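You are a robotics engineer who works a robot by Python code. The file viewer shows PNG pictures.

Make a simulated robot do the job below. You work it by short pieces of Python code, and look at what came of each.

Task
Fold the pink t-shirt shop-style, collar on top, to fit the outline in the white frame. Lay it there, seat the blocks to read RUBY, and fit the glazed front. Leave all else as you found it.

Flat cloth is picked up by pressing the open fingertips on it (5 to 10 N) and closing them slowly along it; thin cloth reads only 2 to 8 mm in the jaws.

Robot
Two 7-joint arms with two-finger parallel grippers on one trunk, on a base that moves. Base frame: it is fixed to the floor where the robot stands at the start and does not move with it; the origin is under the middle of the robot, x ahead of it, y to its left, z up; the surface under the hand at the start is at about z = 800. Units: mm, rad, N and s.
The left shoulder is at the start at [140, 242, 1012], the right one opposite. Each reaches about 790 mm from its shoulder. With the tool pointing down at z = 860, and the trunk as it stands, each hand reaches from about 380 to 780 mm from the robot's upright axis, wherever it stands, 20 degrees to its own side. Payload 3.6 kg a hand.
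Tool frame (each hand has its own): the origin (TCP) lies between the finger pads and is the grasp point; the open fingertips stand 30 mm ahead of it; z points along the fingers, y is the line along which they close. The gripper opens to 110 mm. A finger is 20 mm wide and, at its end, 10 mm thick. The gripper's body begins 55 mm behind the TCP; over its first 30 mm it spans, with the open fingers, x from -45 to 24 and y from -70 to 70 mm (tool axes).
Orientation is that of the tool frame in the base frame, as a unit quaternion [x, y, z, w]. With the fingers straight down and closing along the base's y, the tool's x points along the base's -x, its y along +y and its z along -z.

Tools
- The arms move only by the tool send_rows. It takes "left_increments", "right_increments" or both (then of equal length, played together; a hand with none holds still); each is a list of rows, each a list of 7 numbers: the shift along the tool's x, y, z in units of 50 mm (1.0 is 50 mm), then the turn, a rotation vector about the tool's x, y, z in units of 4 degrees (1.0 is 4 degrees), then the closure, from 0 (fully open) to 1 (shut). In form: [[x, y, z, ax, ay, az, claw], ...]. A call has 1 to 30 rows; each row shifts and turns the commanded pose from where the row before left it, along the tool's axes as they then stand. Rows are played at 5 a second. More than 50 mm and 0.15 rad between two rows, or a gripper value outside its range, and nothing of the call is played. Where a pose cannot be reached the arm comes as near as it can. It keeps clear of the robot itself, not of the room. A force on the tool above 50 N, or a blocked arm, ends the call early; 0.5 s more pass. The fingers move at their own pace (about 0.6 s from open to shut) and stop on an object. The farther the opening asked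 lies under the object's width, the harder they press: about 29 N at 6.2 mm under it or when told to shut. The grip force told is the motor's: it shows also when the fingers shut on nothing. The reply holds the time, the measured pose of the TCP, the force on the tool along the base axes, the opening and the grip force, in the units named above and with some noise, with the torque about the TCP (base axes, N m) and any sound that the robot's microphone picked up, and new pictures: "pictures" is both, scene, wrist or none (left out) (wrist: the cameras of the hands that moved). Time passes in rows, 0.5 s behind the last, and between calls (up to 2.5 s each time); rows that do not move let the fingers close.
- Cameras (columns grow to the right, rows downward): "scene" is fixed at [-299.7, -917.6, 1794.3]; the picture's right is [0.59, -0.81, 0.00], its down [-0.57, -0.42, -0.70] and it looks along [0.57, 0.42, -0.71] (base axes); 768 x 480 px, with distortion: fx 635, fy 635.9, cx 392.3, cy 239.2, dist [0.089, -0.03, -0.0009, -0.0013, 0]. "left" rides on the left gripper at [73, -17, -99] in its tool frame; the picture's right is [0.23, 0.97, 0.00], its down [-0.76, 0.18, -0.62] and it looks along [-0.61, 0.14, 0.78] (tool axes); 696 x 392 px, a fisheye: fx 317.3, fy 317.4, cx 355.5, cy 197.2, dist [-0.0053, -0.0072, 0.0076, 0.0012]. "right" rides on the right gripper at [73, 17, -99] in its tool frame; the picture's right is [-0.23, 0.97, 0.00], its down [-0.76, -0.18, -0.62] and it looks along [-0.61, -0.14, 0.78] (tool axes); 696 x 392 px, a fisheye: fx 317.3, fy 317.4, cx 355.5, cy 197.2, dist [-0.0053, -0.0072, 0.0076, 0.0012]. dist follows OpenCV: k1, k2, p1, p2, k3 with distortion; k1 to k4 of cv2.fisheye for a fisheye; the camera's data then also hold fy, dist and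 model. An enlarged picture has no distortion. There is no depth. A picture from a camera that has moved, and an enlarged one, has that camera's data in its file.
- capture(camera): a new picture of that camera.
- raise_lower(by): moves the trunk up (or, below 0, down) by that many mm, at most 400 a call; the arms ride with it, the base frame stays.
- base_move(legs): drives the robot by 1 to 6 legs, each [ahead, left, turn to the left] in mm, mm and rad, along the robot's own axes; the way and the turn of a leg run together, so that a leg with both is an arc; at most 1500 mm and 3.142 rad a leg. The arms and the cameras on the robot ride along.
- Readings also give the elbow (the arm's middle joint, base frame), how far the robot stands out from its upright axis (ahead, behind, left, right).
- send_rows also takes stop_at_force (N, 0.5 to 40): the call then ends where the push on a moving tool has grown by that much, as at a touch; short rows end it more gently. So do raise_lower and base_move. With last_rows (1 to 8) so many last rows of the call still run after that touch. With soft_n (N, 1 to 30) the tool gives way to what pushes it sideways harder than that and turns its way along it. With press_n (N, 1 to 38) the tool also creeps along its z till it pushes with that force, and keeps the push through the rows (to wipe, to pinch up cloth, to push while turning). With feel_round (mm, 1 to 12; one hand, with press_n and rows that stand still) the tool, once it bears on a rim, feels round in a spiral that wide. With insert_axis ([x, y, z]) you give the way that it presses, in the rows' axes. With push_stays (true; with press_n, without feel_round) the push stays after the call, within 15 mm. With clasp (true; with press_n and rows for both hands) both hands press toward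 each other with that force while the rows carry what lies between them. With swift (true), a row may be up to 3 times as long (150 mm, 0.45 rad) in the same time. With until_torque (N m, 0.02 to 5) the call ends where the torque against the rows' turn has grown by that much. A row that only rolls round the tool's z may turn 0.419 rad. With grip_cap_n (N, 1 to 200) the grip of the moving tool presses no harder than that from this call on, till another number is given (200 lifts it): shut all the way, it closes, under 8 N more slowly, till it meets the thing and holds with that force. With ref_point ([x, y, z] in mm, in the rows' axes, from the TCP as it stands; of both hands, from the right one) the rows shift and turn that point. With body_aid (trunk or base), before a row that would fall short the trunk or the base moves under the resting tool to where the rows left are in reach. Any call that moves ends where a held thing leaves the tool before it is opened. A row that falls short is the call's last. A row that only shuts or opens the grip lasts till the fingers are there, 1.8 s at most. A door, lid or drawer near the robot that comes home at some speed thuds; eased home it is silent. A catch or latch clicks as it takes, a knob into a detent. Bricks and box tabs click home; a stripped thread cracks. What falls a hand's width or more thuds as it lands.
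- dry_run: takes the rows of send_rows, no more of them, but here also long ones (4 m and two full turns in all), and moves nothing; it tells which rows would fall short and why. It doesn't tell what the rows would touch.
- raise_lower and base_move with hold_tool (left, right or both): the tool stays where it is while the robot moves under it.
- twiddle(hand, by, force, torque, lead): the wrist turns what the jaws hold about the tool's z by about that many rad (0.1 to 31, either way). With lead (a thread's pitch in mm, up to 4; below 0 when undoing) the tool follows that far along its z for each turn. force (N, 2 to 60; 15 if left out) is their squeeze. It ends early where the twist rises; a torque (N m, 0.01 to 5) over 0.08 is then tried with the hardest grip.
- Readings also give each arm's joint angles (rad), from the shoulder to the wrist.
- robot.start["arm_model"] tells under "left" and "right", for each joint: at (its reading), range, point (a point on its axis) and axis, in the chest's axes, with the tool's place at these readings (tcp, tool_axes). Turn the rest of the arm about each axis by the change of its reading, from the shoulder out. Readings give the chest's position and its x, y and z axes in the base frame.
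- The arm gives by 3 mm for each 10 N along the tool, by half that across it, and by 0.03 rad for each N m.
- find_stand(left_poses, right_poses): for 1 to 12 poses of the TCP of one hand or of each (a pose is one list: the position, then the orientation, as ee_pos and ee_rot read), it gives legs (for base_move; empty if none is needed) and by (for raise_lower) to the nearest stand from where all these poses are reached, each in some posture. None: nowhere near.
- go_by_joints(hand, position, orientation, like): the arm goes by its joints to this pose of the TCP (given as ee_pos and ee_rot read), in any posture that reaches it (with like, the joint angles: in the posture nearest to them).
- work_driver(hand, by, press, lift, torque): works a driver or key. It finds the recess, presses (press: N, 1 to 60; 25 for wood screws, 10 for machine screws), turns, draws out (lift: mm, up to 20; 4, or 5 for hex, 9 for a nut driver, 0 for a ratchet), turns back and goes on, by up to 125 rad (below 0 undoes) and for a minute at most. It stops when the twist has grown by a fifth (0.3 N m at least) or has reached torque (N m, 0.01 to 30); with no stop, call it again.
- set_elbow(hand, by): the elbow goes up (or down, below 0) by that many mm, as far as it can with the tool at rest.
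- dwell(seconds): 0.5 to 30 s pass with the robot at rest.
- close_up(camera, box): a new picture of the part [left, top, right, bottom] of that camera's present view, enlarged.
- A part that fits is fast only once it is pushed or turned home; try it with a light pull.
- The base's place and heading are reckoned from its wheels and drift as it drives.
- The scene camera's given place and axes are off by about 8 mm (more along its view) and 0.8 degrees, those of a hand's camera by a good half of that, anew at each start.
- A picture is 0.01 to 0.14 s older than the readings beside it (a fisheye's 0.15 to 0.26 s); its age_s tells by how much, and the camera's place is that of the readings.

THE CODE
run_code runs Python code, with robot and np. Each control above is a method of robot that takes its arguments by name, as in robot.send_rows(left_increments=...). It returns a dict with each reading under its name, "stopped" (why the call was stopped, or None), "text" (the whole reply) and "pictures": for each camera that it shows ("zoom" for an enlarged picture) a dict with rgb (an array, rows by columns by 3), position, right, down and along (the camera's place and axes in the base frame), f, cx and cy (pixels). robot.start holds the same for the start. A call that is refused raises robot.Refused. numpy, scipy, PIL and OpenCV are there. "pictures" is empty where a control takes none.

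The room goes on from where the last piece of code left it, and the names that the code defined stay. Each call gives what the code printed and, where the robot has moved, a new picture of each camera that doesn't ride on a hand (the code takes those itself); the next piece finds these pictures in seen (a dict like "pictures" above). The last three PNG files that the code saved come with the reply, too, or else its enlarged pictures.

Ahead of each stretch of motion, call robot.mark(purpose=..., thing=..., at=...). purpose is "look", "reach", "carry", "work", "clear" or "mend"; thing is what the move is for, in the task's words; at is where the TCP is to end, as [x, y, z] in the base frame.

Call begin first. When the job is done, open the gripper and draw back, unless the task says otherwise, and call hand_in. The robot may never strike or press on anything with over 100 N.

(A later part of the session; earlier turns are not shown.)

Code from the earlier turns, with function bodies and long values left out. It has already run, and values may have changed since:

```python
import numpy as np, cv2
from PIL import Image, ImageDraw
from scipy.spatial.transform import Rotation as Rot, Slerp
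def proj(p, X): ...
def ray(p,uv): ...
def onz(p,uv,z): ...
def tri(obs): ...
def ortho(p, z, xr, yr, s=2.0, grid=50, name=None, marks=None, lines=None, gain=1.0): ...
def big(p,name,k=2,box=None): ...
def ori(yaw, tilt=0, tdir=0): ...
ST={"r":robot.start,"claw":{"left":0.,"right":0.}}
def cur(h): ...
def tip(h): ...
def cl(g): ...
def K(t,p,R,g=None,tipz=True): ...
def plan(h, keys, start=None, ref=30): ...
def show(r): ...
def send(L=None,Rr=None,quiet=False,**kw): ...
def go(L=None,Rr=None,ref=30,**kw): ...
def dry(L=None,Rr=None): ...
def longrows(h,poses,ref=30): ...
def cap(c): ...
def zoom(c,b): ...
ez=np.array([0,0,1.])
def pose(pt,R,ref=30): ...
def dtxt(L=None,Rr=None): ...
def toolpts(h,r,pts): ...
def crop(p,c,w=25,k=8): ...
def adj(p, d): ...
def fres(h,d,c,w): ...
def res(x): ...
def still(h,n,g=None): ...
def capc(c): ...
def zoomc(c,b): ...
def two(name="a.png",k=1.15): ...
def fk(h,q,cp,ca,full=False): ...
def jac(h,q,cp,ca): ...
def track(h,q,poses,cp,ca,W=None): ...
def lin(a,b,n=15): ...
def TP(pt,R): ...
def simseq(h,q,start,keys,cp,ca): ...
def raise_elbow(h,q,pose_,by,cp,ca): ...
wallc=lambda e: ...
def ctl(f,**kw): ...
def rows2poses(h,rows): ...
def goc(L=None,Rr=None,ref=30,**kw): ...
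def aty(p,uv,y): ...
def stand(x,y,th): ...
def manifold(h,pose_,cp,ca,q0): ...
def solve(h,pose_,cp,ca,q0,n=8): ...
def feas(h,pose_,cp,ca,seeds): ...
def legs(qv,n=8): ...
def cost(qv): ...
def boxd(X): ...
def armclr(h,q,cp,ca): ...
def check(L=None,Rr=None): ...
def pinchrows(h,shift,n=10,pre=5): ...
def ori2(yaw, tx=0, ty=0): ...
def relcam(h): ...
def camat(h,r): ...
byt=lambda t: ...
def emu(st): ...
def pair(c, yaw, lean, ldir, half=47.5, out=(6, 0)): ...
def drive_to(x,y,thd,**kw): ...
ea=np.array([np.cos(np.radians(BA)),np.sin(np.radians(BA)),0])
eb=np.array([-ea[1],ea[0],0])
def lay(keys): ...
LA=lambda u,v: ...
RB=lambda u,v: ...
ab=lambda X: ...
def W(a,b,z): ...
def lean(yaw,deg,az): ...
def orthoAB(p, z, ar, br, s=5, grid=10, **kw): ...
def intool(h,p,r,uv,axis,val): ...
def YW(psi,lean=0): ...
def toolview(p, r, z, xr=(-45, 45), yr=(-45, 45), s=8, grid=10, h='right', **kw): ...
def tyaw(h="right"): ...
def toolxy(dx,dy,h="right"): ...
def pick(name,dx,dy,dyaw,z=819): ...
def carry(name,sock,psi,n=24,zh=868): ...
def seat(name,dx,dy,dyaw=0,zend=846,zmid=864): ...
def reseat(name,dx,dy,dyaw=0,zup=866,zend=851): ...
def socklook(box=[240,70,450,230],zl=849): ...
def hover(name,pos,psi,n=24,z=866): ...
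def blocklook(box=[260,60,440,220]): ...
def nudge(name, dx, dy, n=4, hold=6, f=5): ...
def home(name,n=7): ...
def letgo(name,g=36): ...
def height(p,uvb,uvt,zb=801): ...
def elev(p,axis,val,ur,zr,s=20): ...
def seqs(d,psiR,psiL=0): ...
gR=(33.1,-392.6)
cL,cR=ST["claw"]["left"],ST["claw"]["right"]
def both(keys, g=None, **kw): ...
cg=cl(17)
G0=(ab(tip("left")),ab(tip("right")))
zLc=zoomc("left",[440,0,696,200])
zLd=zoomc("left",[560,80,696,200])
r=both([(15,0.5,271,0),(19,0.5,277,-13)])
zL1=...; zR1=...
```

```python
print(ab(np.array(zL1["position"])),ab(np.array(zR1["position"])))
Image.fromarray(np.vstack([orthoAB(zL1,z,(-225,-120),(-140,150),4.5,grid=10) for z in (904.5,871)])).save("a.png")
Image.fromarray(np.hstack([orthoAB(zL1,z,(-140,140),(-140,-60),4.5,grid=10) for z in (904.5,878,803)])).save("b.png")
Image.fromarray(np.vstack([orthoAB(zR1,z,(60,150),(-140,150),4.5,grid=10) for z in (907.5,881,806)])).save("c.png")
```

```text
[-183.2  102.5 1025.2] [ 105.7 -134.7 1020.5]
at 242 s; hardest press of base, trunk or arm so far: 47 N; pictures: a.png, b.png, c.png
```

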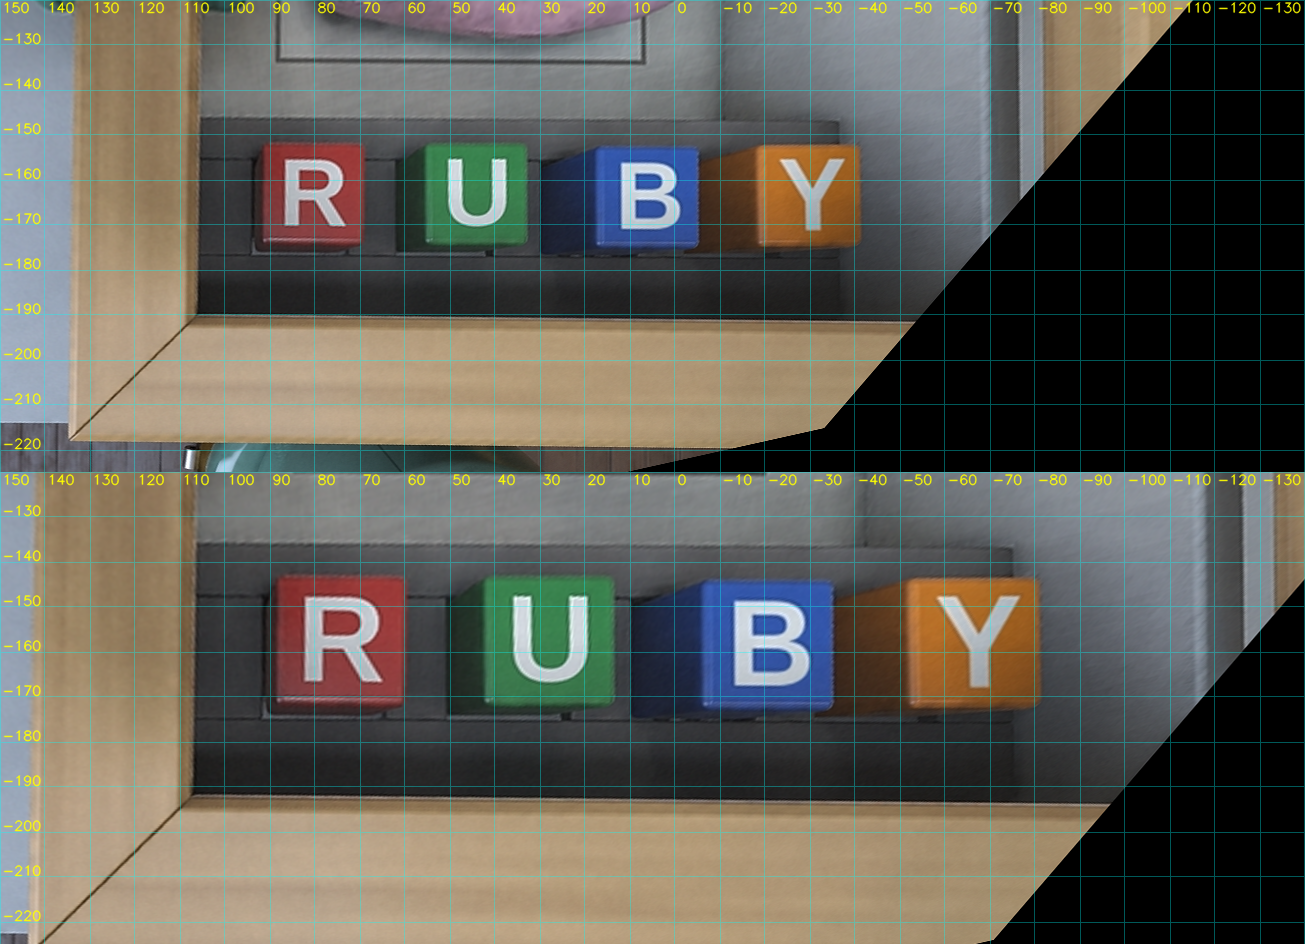

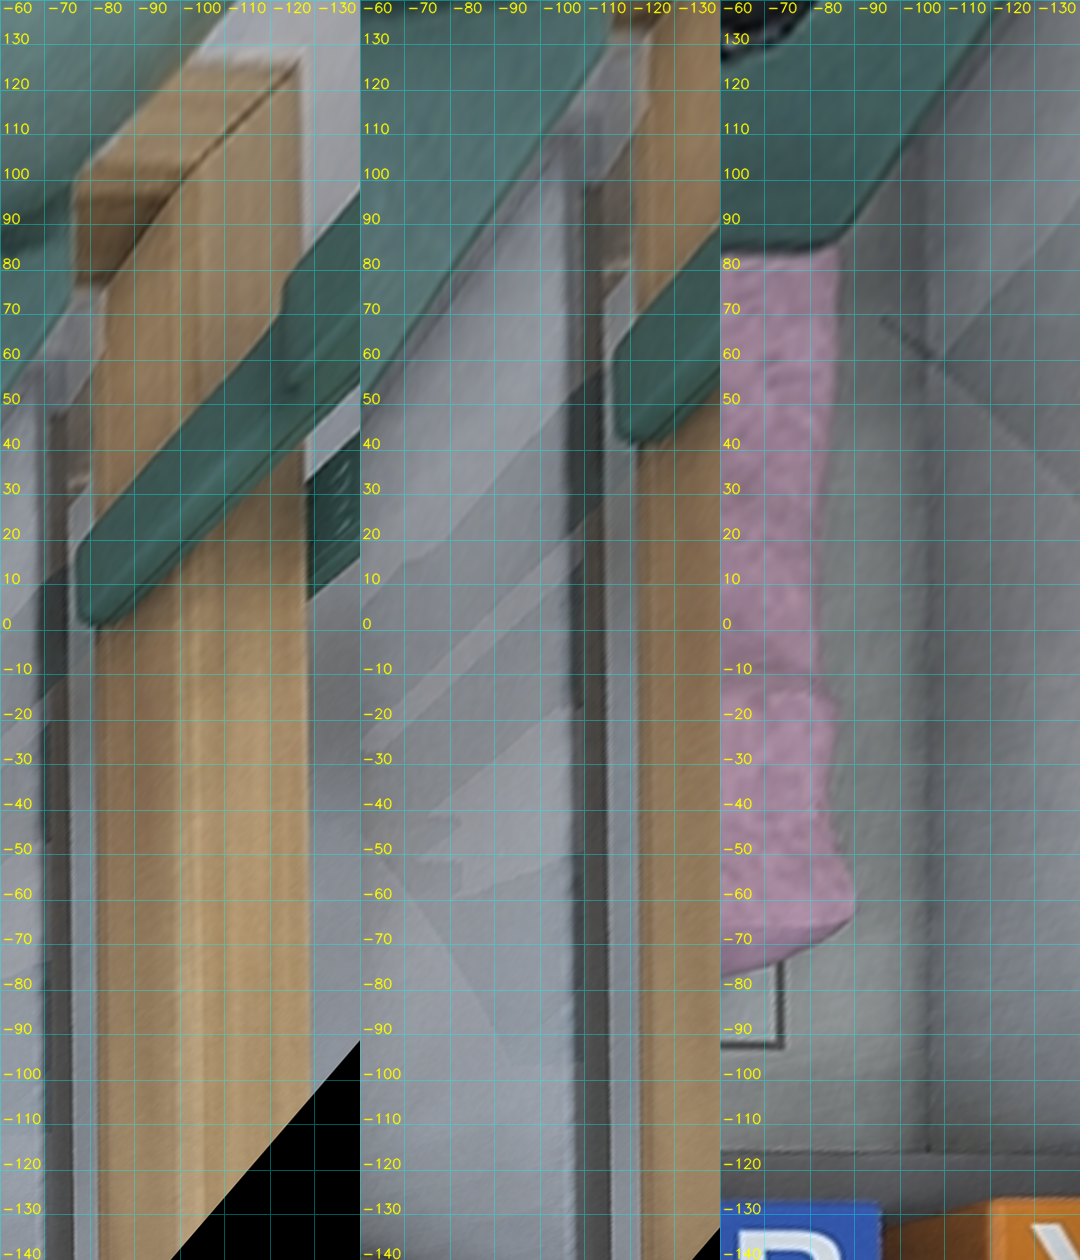

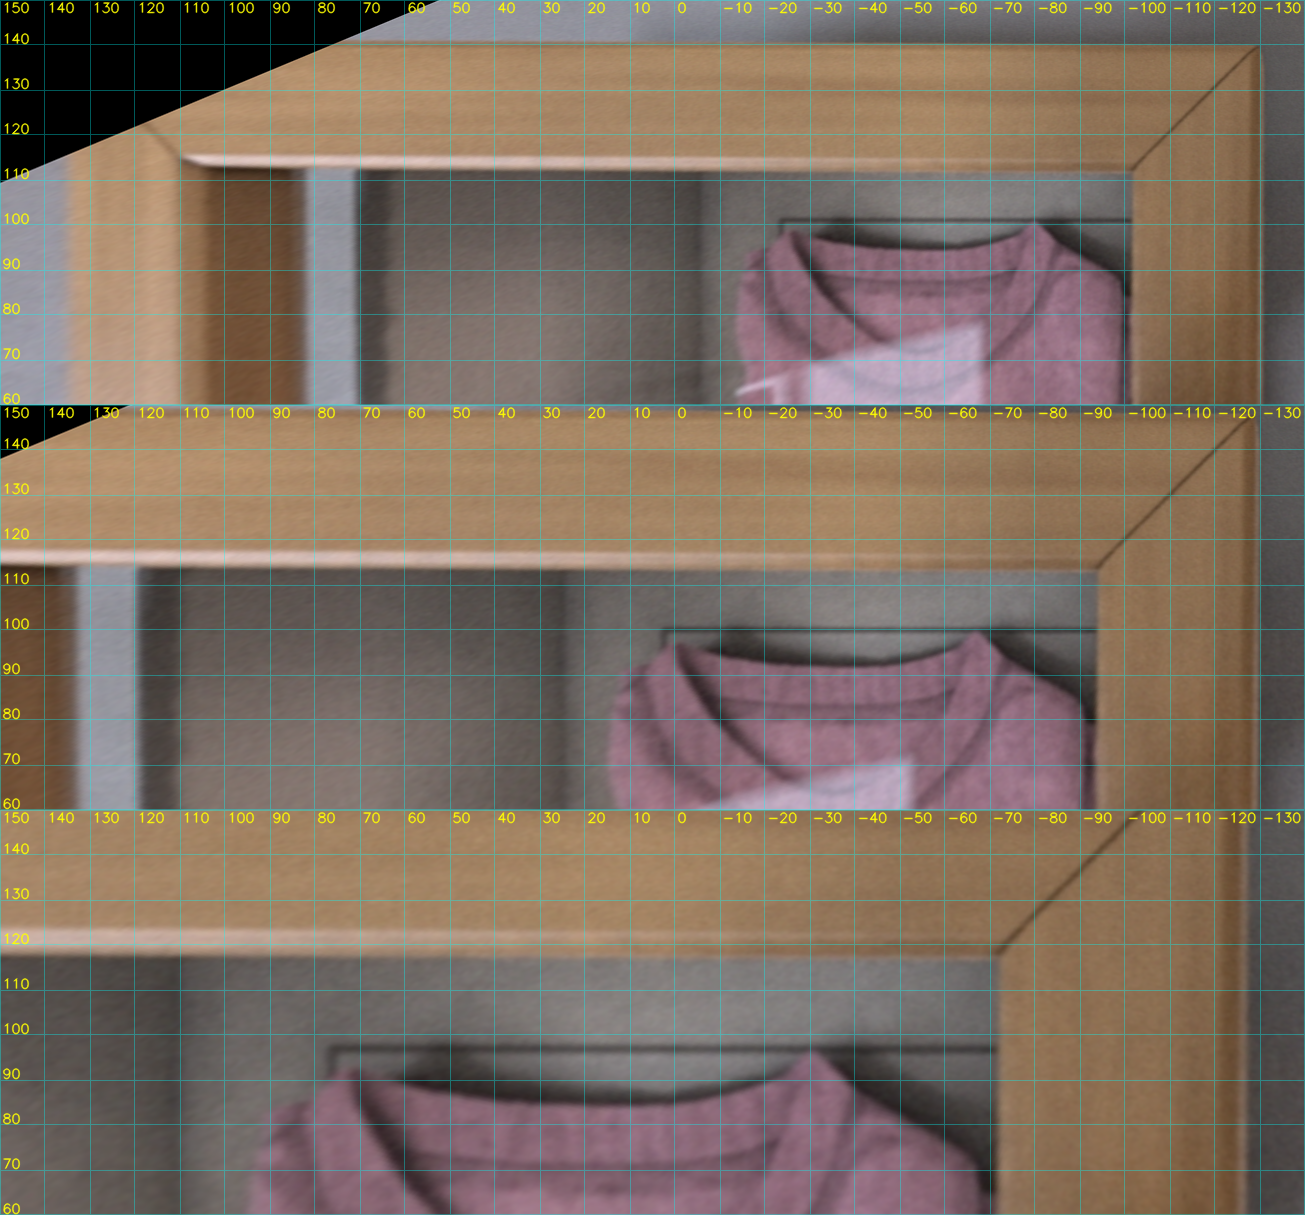

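```python
tL,tR=tip("left"),tip("right"); RL,RR=cur("left")[1],cur("right")[1]; H0=(ab(tL),ab(tR))
Z=Rot.from_euler("z",0.3,degrees=True)
dL=ea*(1.5-.6)+eb*(-.3-.37-.7); dR=ea*(1.5+.6)+eb*(-.3+.37+.7)
robot.mark(purpose="carry",thing="glazed front",at=[float(x) for x in tR+dR+ez*14.5])
r=goc([(3,tL+dL-ez*4,Z*RL,None),(13,tL+dL-ez*21,Z*RL,None)],[(3,tR+dR-ez*4,Z*RR,None),(13,tR+dR-ez*21,Z*RR,None)],stop_at_force=6)
print(ab(tip("left"))-H0[0],ab(tip("right"))-H0[1],r["left_moment"],r["right_moment"])
pl,pr=two()
zL2=zoomc("left",[0,0,260,200]); zR2=zoomc("right",[0,0,260,200])
Image.fromarray(np.hstack([zL2["rgb"],zR2["rgb"]])).save("b.png")
s6=zoom("scene",[320,150,500,330]); Image.fromarray(s6["rgb"]).resize((1536,960),Image.LANCZOS).save("c.png")
```

```text
every row is in reach
  left wall 393 box 153 elbow zmin 1130 end [ 202.4  -24.8 1130.1] q [2.35, 0.49, -1.77, 2.04, 2.44, -1.69, 1.59] err 0
  right wall 1152 box 148 elbow zmin 1026 end [ 410.7 -805.7 1026. ] q [1.94, 0.8, -1.32, 2.02, 2.54, -2.27, -0.68] err 0
left tip [ 333.  -280.5  883. ] rv [-0.2  0.3 -6.2] F [0.3, -4.5, 0.9] gap 27.8 gf 28.7 q [2.377, 0.49, -1.772, 2.032, 2.473, -1.703, 1.588]
right tip [ 448.3 -527.7  884.8] rv [  0.7  -0.5 173.6] F [0.9, 3.2, 1.0] gap 27.8 gf 28.6 q [1.965, 0.796, -1.323, 2.014, 2.559, -2.272, -0.672]
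t 244.5 stopped: stopped in row 10 (left hand): the force on the tool changed by as much as was asked; the commanded pose now lies on the row's line, as far along as the tool got | ["left joints allow a turn about the tool's z of: [5.411, -2.094]", "right joints allow a turn about the tool's z of: [4.538, -2.793]", 'hardest press of base, trunk or arm so far: 47 N', 'stops so far: 1', "stopped in row 10 (left hand): the force on the tool changed by as much as was asked; the commanded pose now lies on the row's line, as far along as the tool got"] [36.7, -454.0, 1018.8] [-78.9, -488.3, 0.297]
[  0.3  -0.3 -12.4] [  1.9   0.4 -13.2] [-0.05, -0.26, -0.23] [0.11, 0.11, 0.02]
at 245 s; hardest press of base, trunk or arm so far: 47 N; pictures: scene, a.png, b.png, c.png
```

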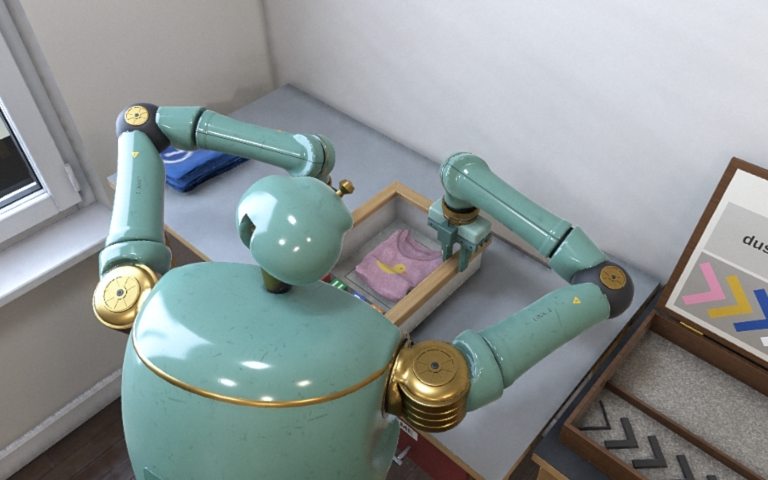

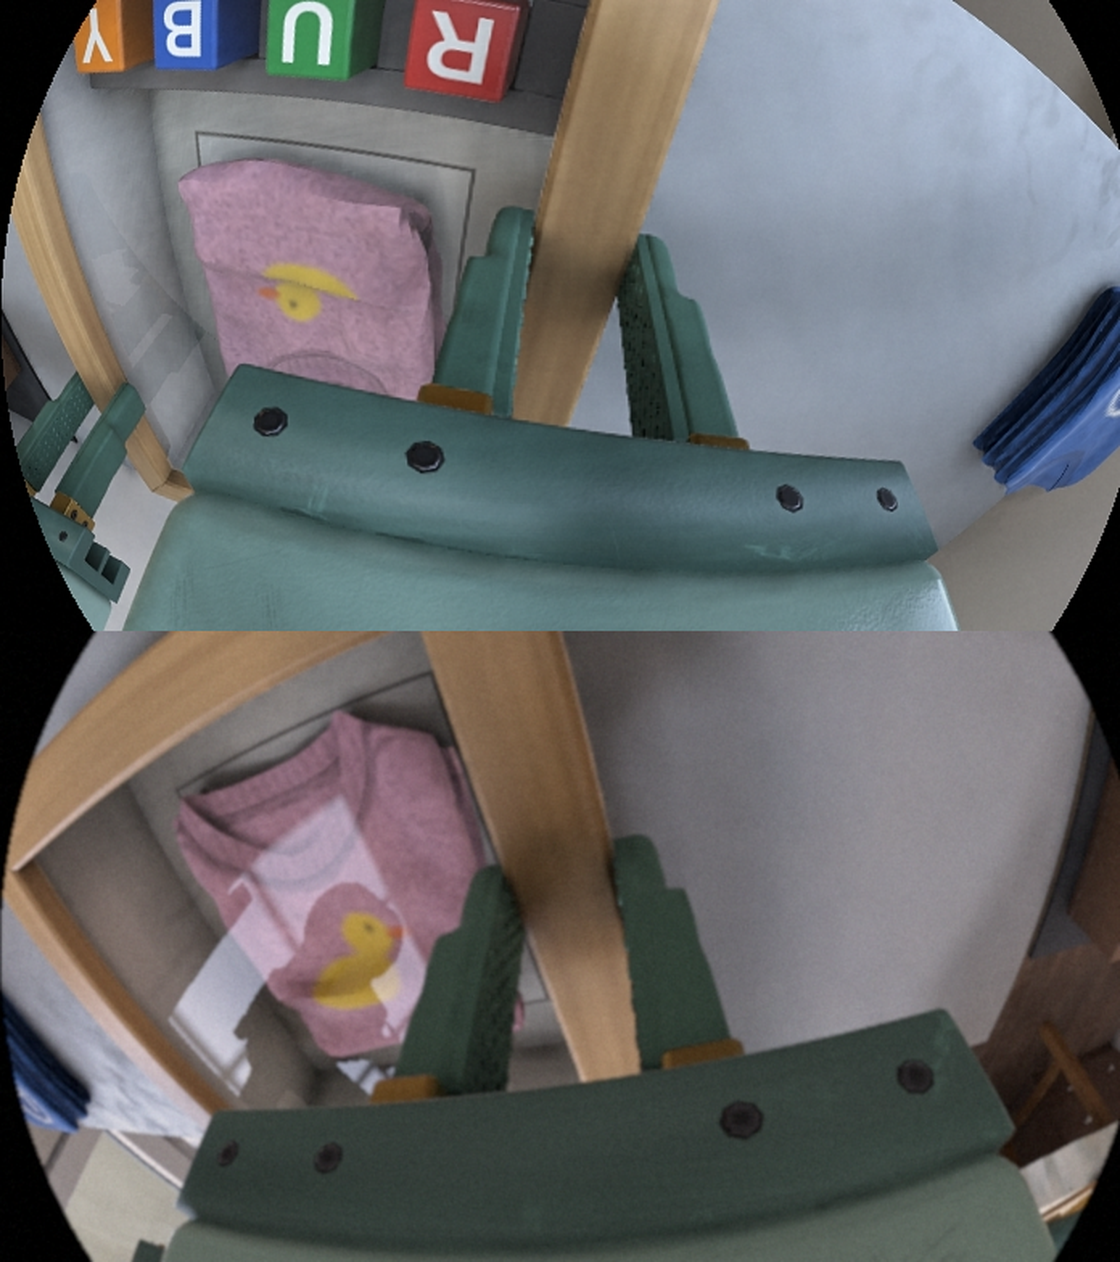

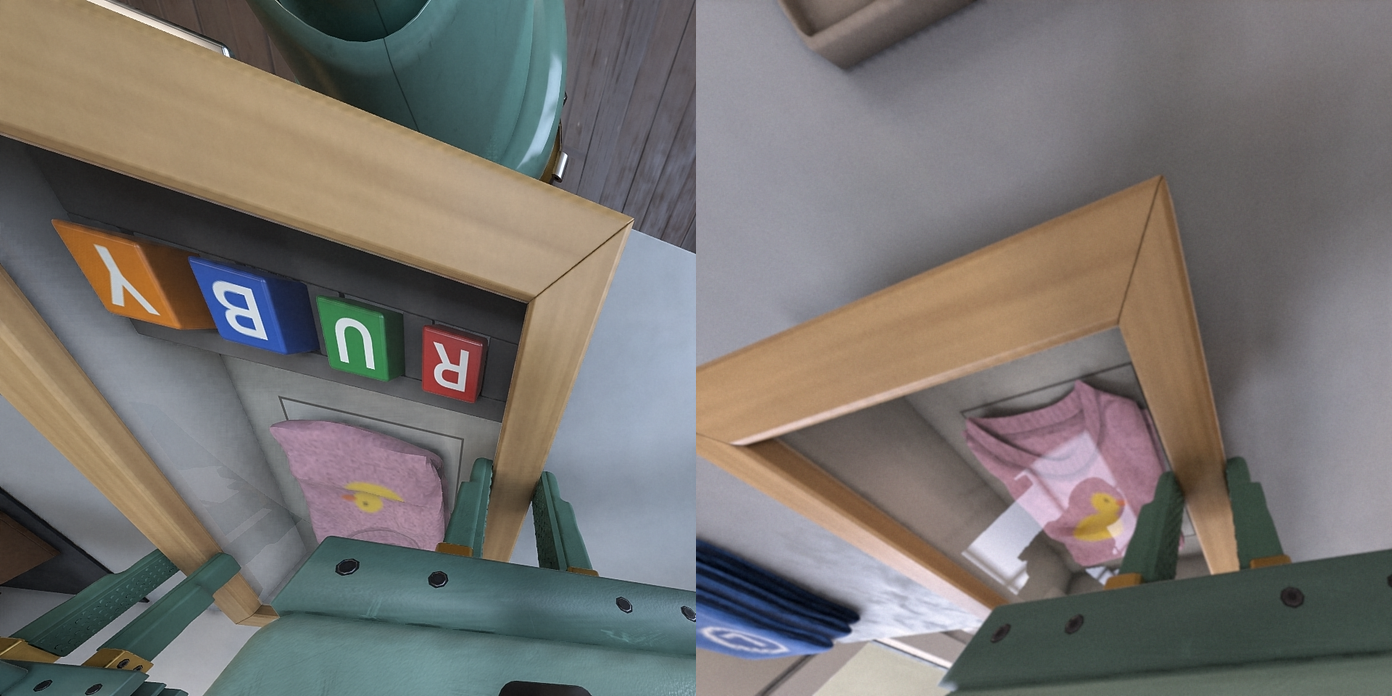

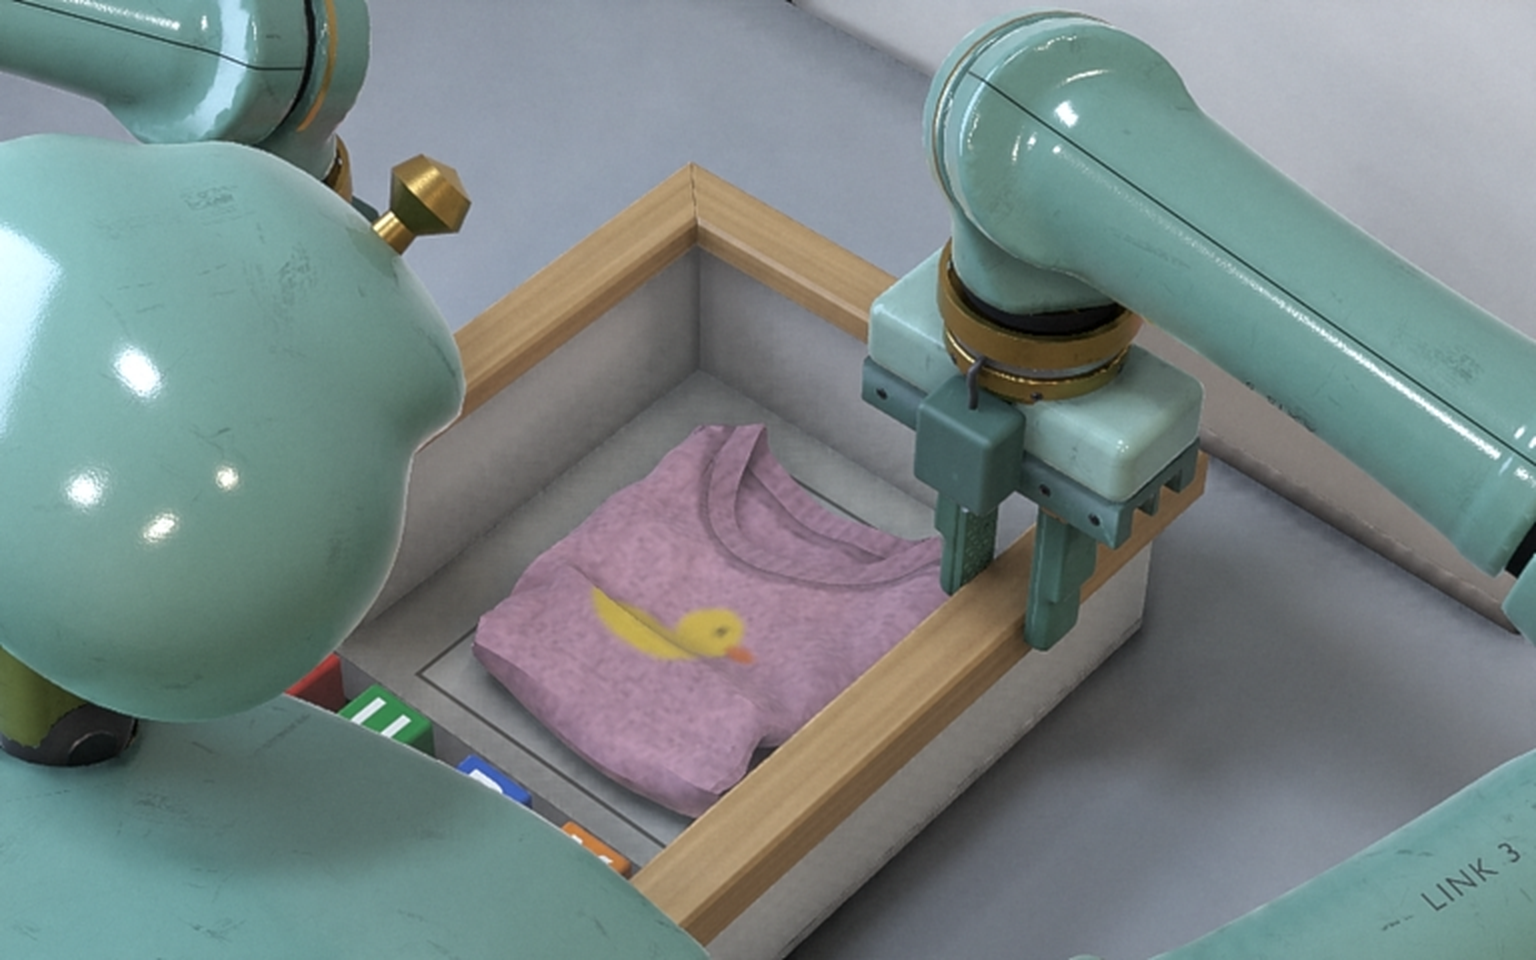

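```python
H1=(ab(tip("left")),ab(tip("right")))
robot.mark(purpose="work",thing="glazed front",at=[float(x) for x in tip("right")+ez*29])
cL,cR=ST["claw"]["left"],ST["claw"]["right"]
r=send([[0,0,0,0,0,0,cL]]*8,[[0,0,0,0,0,0,cR]]*8,press_n=13)
print(ab(tip("left"))-H1[0],ab(tip("right"))-H1[1],r["left_mean force"],r["right_mean force"],r["left_moment"],r["right_moment"])
print(r["text"][-400:])
s7=zoom("scene",[320,150,500,330]); Image.fromarray(s7["rgb"]).resize((1536,960),Image.LANCZOS).save("c.png")
zL3=zoomc("left",[0,0,260,200]); zR3=zoomc("right",[0,0,260,200])
Image.fromarray(np.hstack([zL3["rgb"],zR3["rgb"]])).save("b.png")
```

```text
left tip [ 333.1 -280.5  883. ] rv [-0.2  0.2 -6.2] F [1.9, -3.8, 13.2] gap 27.8 gf 28.7 q [2.374, 0.489, -1.772, 2.028, 2.471, -1.702, 1.587]
right tip [ 448.3 -527.7  884.7] rv [  0.3  -0.5 173.6] F [0.5, 4.9, 11.3] gap 27.8 gf 29.2 q [1.962, 0.798, -1.321, 2.012, 2.553, -2.271, -0.675]
t 246.3 stopped: None | ["left joints allow a turn about the tool's z of: [5.411, -2.094]", "right joints allow a turn about the tool's z of: [4.538, -2.793]", 'hardest press of base, trunk or arm so far: 47 N', 'stops so far: 1'] [35.6, -453.8, 1019.0] [-79.0, -488.3, 0.297]
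[ 0.1  0.  -0. ] [ 0.  -0.  -0.1] [2.19, -4.35, 11.87] [0.94, 5.34, 11.42] [0.03, -0.09, -0.23] [0.02, 0.12, 0.0]
2.094]
right joints allow a turn about the tool's z of: [4.538, -2.793]
trunk travel left (down, up): [-133.0, 631.0]
robot x, y, heading: [-79.0, -488.3, 0.297]
stands out: [580.0, 320.0, 430.0, 510.0]
chest position: [35.6, -453.8, 1019.0]
chest axes: [[0.9023, 0.2718, -0.3348], [-0.2885, 0.9575, -0.0002], [0.3205, 0.0967, 0.9423]]
hardest press of base, trunk or arm so far: 47 N
stops so far: 1
at 246 s; hardest press of base, trunk or arm so far: 47 N; pictures: scene, c.png, b.png
```

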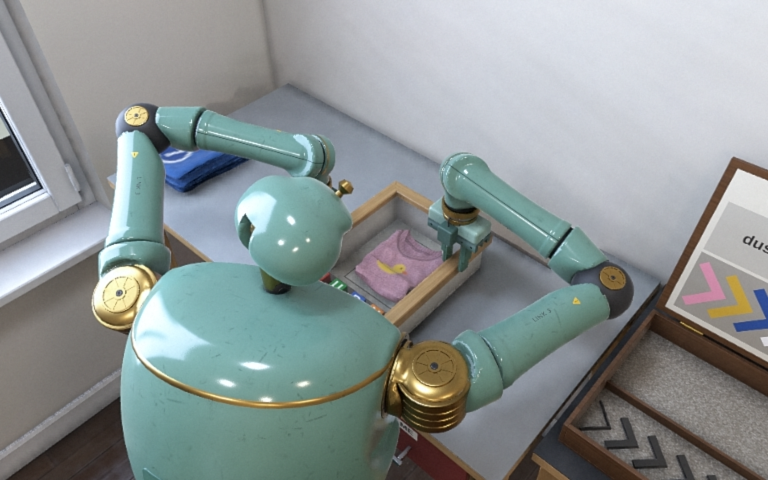

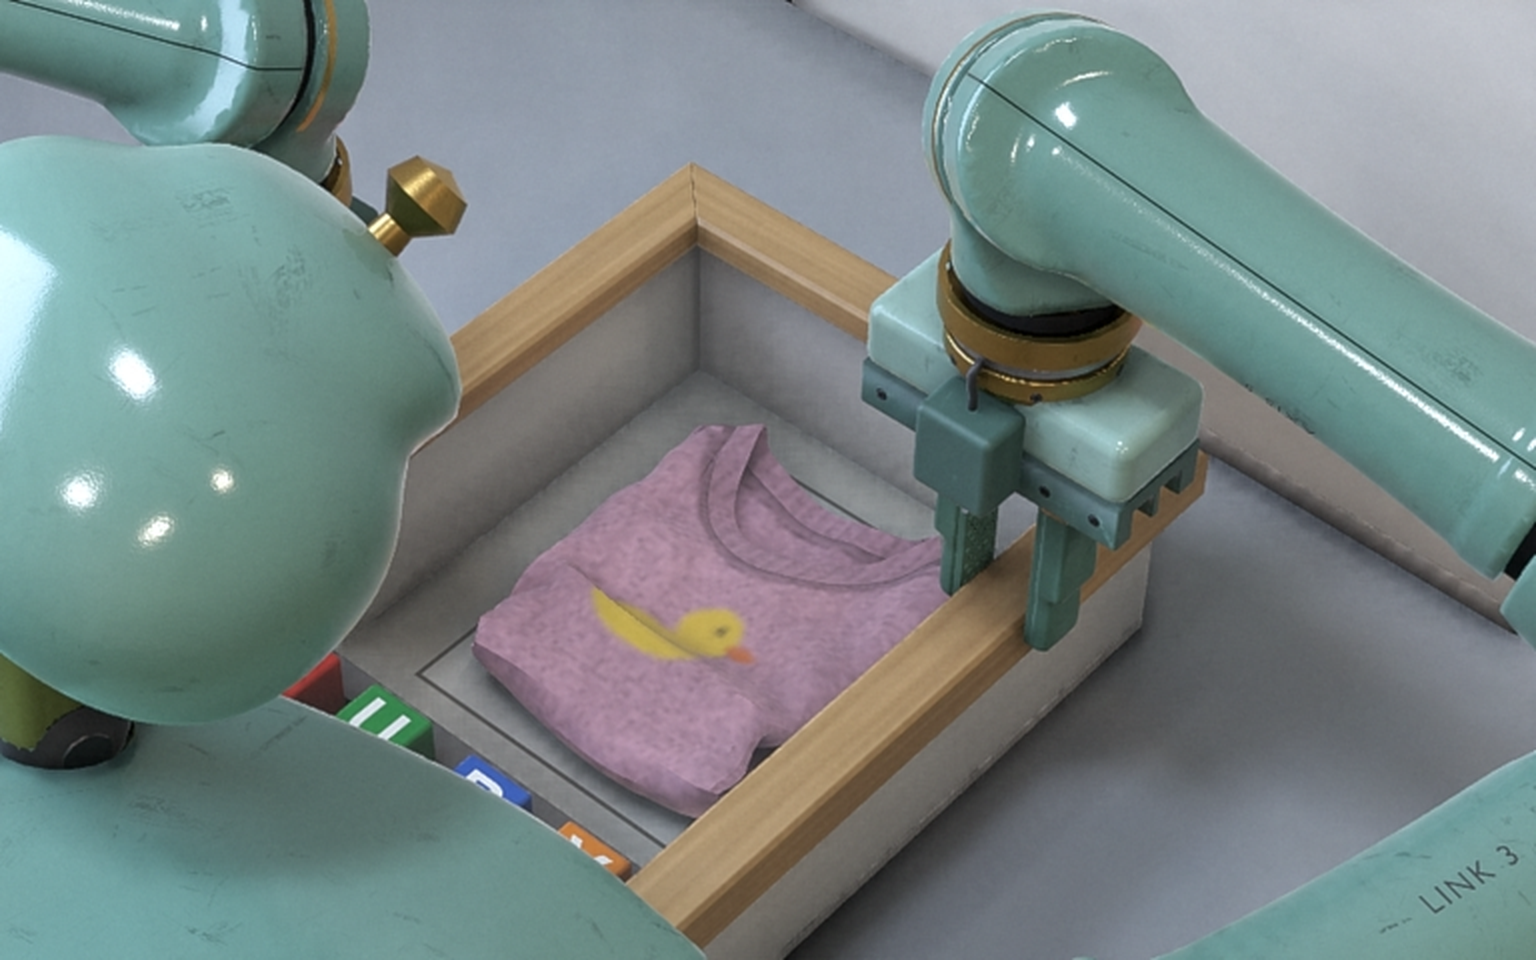

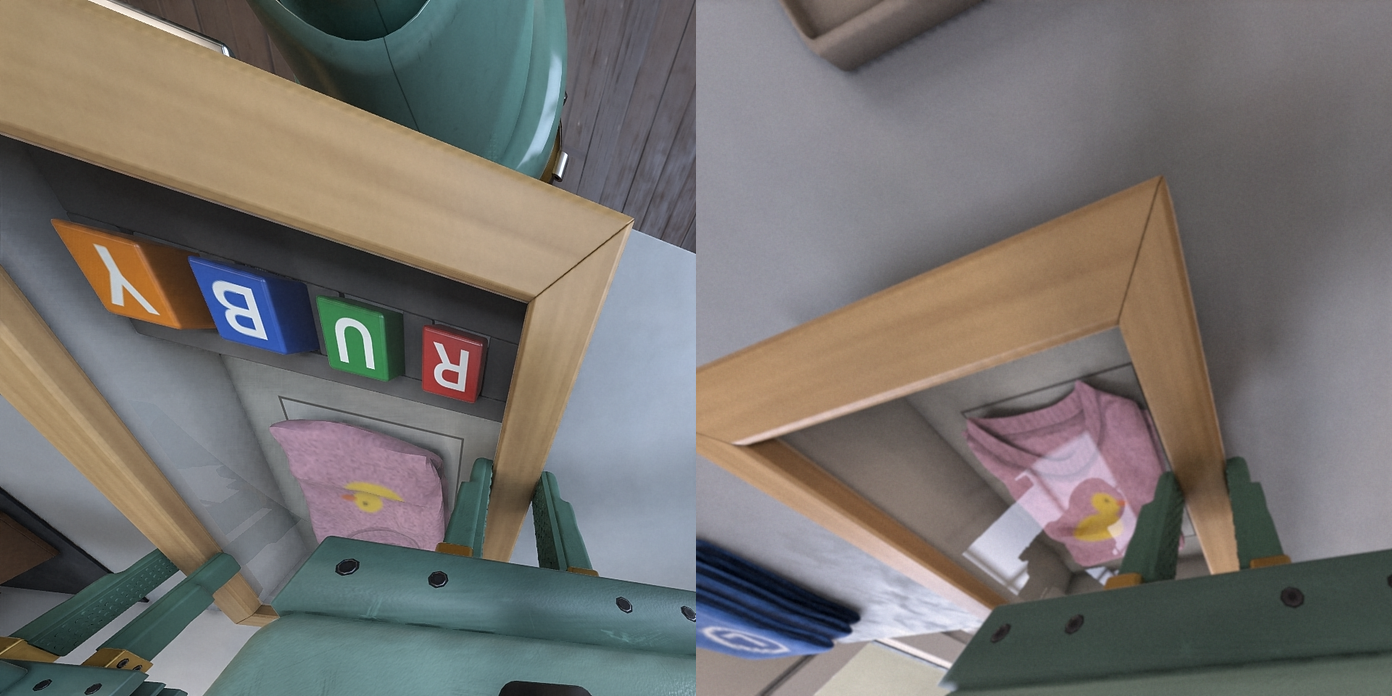

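```python
r=send([[0,0,0,0,0,0,cL]]*5,[[0,0,0,0,0,0,cR]]*5,press_n=20)
print(ab(tip("left"))-H1[0],ab(tip("right"))-H1[1],r["left_mean force"],r["right_mean force"])
s8=zoom("scene",[380,170,416,206]); Image.fromarray(s8["rgb"]).resize((1536,960),Image.LANCZOS).save("c.png")
print([k for k in r.keys()])
```

```text
left tip [ 333.1 -280.5  882.9] rv [-0.1  0.  -6.2] F [2.7, -3.3, 22.9] gap 27.8 gf 28.6 q [2.372, 0.489, -1.773, 2.028, 2.468, -1.7, 1.588]
right tip [ 448.3 -527.8  884.6] rv [ -0.2  -0.7 173.5] F [1.6, 5.3, 17.6] gap 27.8 gf 28.7 q [1.96, 0.798, -1.319, 2.016, 2.545, -2.269, -0.675]
t 247.5 stopped: None | ["left joints allow a turn about the tool's z of: [5.411, -2.094]", "right joints allow a turn about the tool's z of: [4.538, -2.793]", 'hardest press of base, trunk or arm so far: 47 N', 'stops so far: 1'] [35.0, -454.3, 1019.4] [-79.0, -488.2, 0.297]
[ 0.1  0.1 -0.1] [ 0.  -0.1 -0.2] [3.13, -3.83, 17.83] [1.29, 5.12, 18.48]
['stopped', 'text', 't', 'left_ee_pos', 'left_ee_rot', 'left_force', 'left_mean force', 'left_moment', 'left_finger_gap', 'left_finger_force', 'left_joint angles', 'left_elbow', 'right_ee_pos', 'right_ee_rot', 'right_force', 'right_mean force', 'right_moment', 'right_finger_gap', 'right_finger_force', 'right_joint angles', 'right_elbow', "left joints allow a turn about the tool's z of", "right joints allow a turn about the tool's z of", 'trunk travel left (down, up)', 'robot x, y, heading', 'stands out', 'chest position', 'chest axes', 'hardest press of base, trunk or arm so far', 'stops so far', 'pictures']
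at 248 s; hardest press of base, trunk or arm so far: 47 N; pictures: scene, c.png
```

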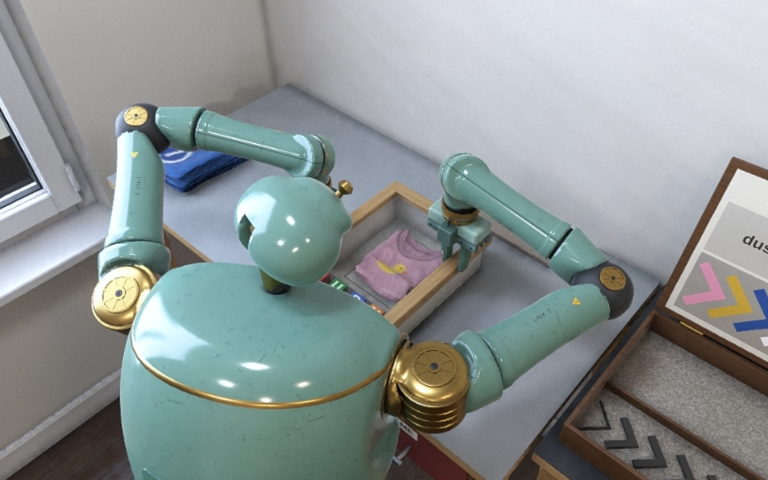

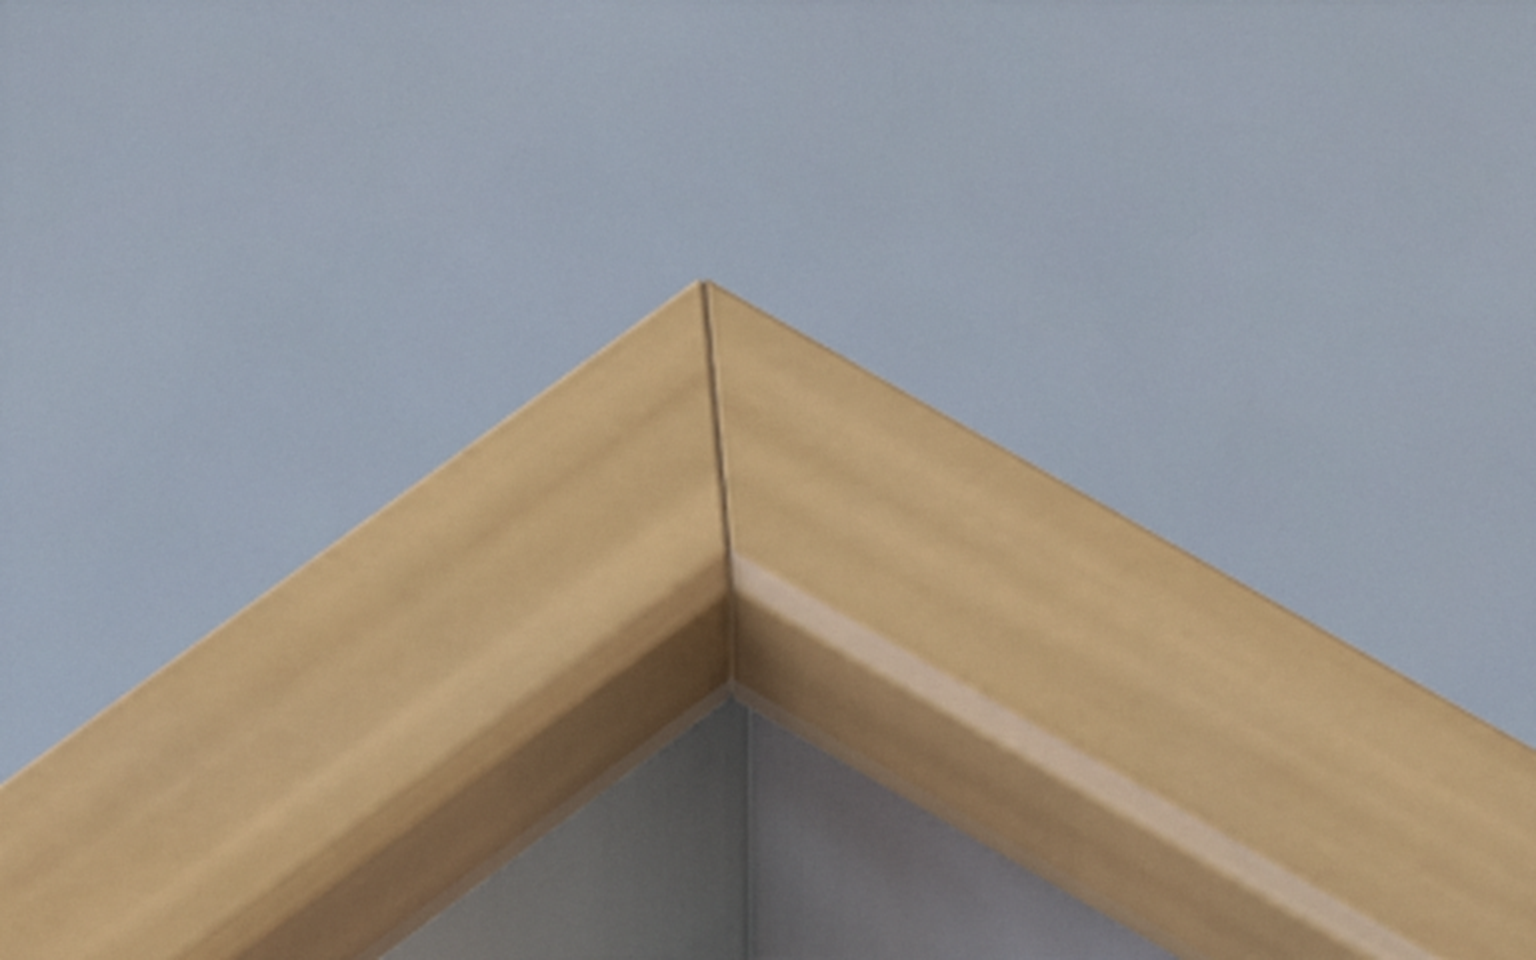

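```python
r=ctl(robot.dwell,seconds=0.5); print(r["left_mean force"],r["right_mean force"],ab(tip("left"))-H1[0],ab(tip("right"))-H1[1])
```

```text
left tip [ 333.  -280.5  882.9] rv [-0.1  0.  -6.2] F [3.0, -3.5, 21.5] gap 27.8 gf 29.3 q [2.374, 0.489, -1.773, 2.03, 2.466, -1.7, 1.588]
right tip [ 448.3 -527.8  884.6] rv [ -0.2  -0.7 173.5] F [1.3, 5.4, 18.0] gap 27.8 gf 28.5 q [1.96, 0.798, -1.319, 2.016, 2.545, -2.269, -0.675]
t 248.0 stopped: None | ['hardest press of base, trunk or arm so far: 47 N', 'stops so far: 1'] [35.1, -454.3, 1019.3] [-79.0, -488.2, 0.297]
elbows [199.7, -26.2, 1135.9] [409.9, -806.0, 1030.8] wall 395 [580.0, 320.0, 430.0, 510.0]
[2.84, -3.53, 21.73] [1.44, 5.14, 18.42] [-0.   0.  -0.1] [ 0.  -0.1 -0.2]
at 248 s; hardest press of base, trunk or arm so far: 47 N; pictures: scene
```

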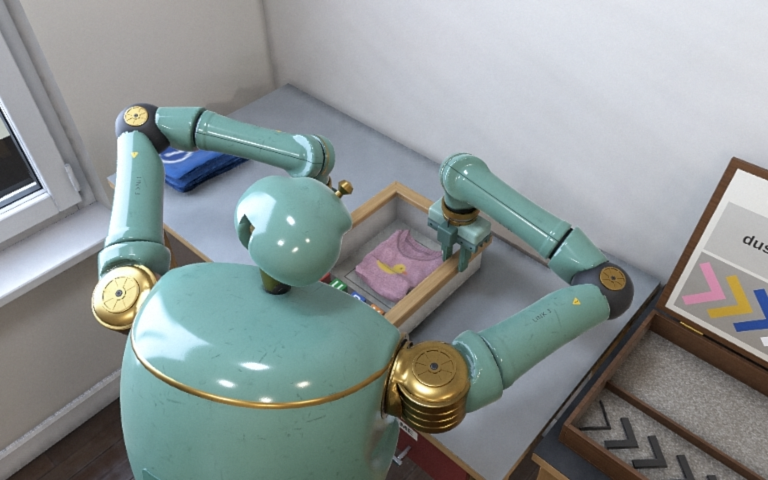

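```python
robot.mark(purpose="work",thing="glazed front",at=[float(x) for x in tip("right")+ez*31])
r=send([[0,0,-9/50/4,0,0,0,cL]]*4+[[0,0,0,0,0,0,cL]]*2,[[0,0,-8/50/4,0,0,0,cR]]*4+[[0,0,0,0,0,0,cR]]*2)
print(r["left_mean force"],r["right_mean force"],ab(tip("left"))-H1[0],ab(tip("right"))-H1[1])
s9=zoom("scene",[380,170,416,206]); Image.fromarray(s9["rgb"]).resize((1536,960),Image.LANCZOS).save("c.png")
```

```text
left tip [ 333.  -280.5  882.9] rv [-0.2  0.1 -6.2] F [1.2, -6.3, -1.7] gap 27.8 gf 28.7 q [2.379, 0.49, -1.772, 2.037, 2.47, -1.7, 1.592]
right tip [ 448.3 -527.8  884.6] rv [ -0.   -0.5 173.6] F [-1.6, 5.9, -1.8] gap 27.8 gf 29.0 q [1.967, 0.799, -1.323, 2.021, 2.552, -2.267, -0.672]
t 249.3 stopped: None | ["left joints allow a turn about the tool's z of: [5.411, -2.094]", "right joints allow a turn about the tool's z of: [4.538, -2.793]", 'hardest press of base, trunk or arm so far: 47 N', 'stops so far: 1'] [36.8, -453.8, 1018.6] [-79.0, -488.3, 0.297]
[0.93, -5.86, -1.39] [-1.59, 5.51, -1.01] [ 0.  -0.  -0.1] [ 0.1 -0.1 -0.2]
at 249 s; hardest press of base, trunk or arm so far: 47 N; pictures: scene, c.png
```

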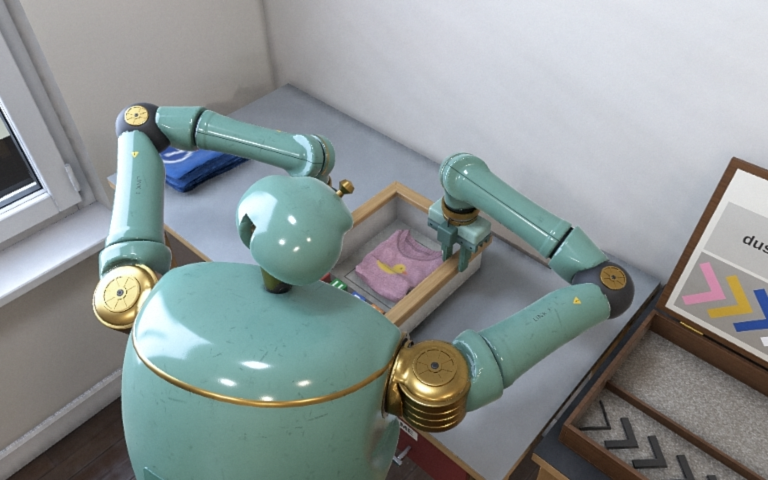

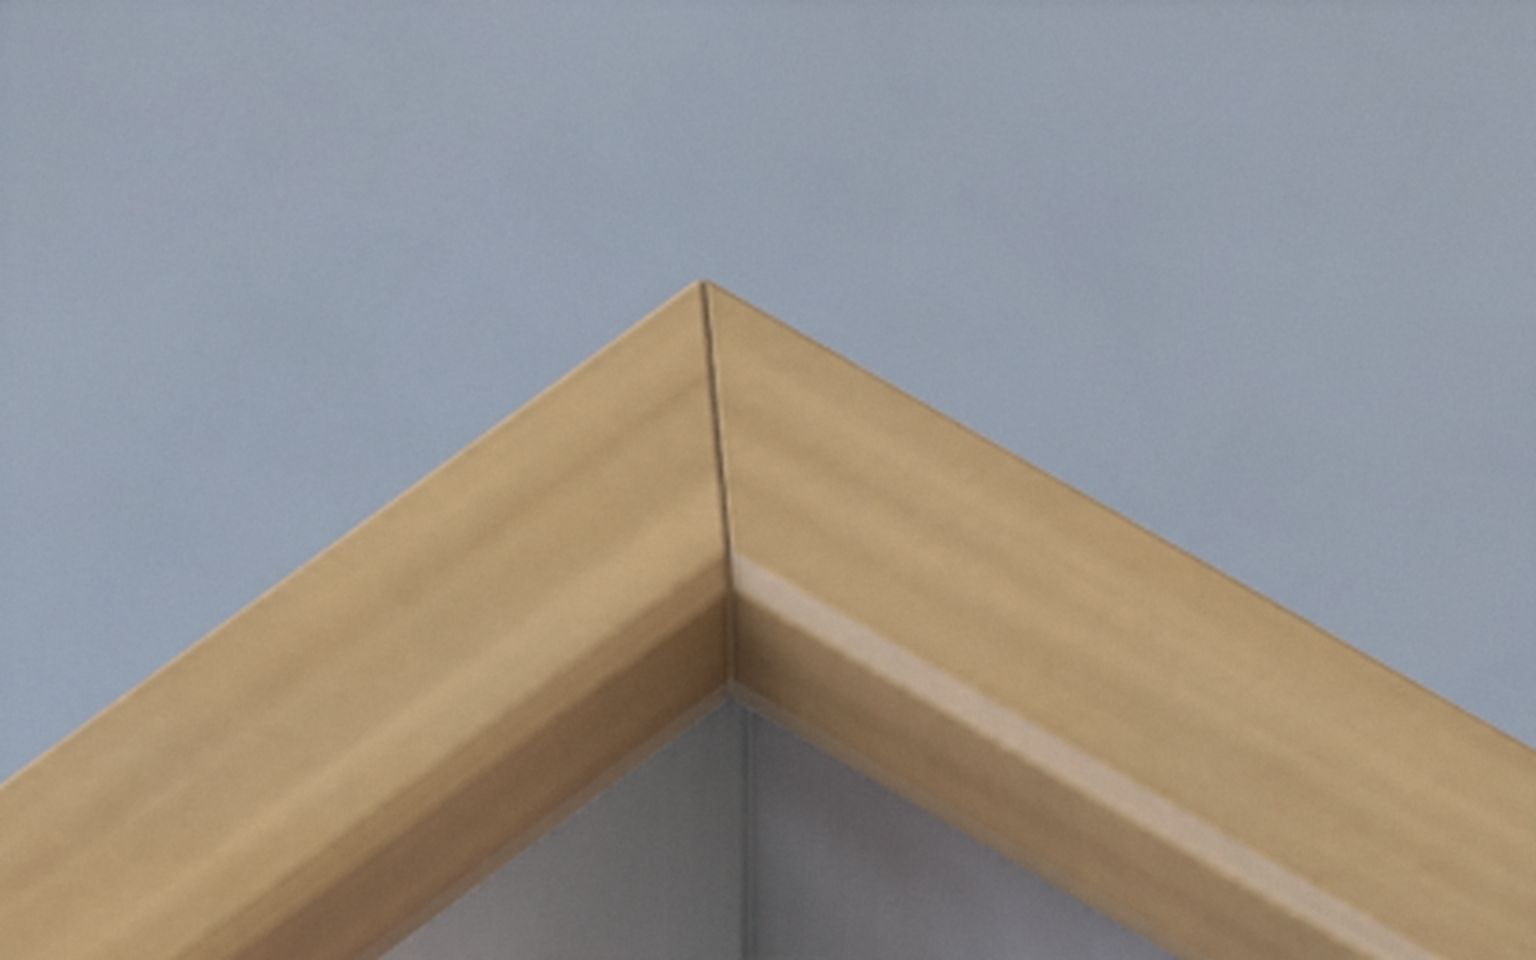

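```python
r=send([[0,0,-2.5/50/2,0,0,0,cL]]*2+[[0,0,0,0,0,0,cL]]*2,[[0,0,-2.5/50/2,0,0,0,cR]]*2+[[0,0,0,0,0,0,cR]]*2)
print(r["left_mean force"],r["right_mean force"],ab(tip("left"))-H1[0],ab(tip("right"))-H1[1])
s10=zoom("scene",[380,170,416,206]); Image.fromarray(s10["rgb"]).resize((1536,960),Image.LANCZOS).save("c.png")
```

```text
left tip [ 333.2 -280.4  884.1] rv [-0.2  0.5 -6.2] F [1.0, -5.4, -2.5] gap 27.8 gf 28.7 q [2.381, 0.49, -1.772, 2.03, 2.48, -1.703, 1.587]
right tip [ 448.7 -527.5  886. ] rv [  0.5  -0.3 173.6] F [-1.5, 6.0, -3.5] gap 27.8 gf 28.8 q [1.972, 0.798, -1.326, 2.016, 2.562, -2.271, -0.672]
t 250.2 stopped: None | ["left joints allow a turn about the tool's z of: [5.411, -2.094]", "right joints allow a turn about the tool's z of: [4.538, -2.793]", 'hardest press of base, trunk or arm so far: 47 N', 'stops so far: 1'] [37.0, -453.7, 1018.7] [-79.0, -488.2, 0.297]
[1.02, -5.52, -2.42] [-1.45, 5.78, -3.18] [0.1 0.1 1.1] [0.4 0.3 1.2]
at 250 s; hardest press of base, trunk or arm so far: 47 N; pictures: scene, c.png
```

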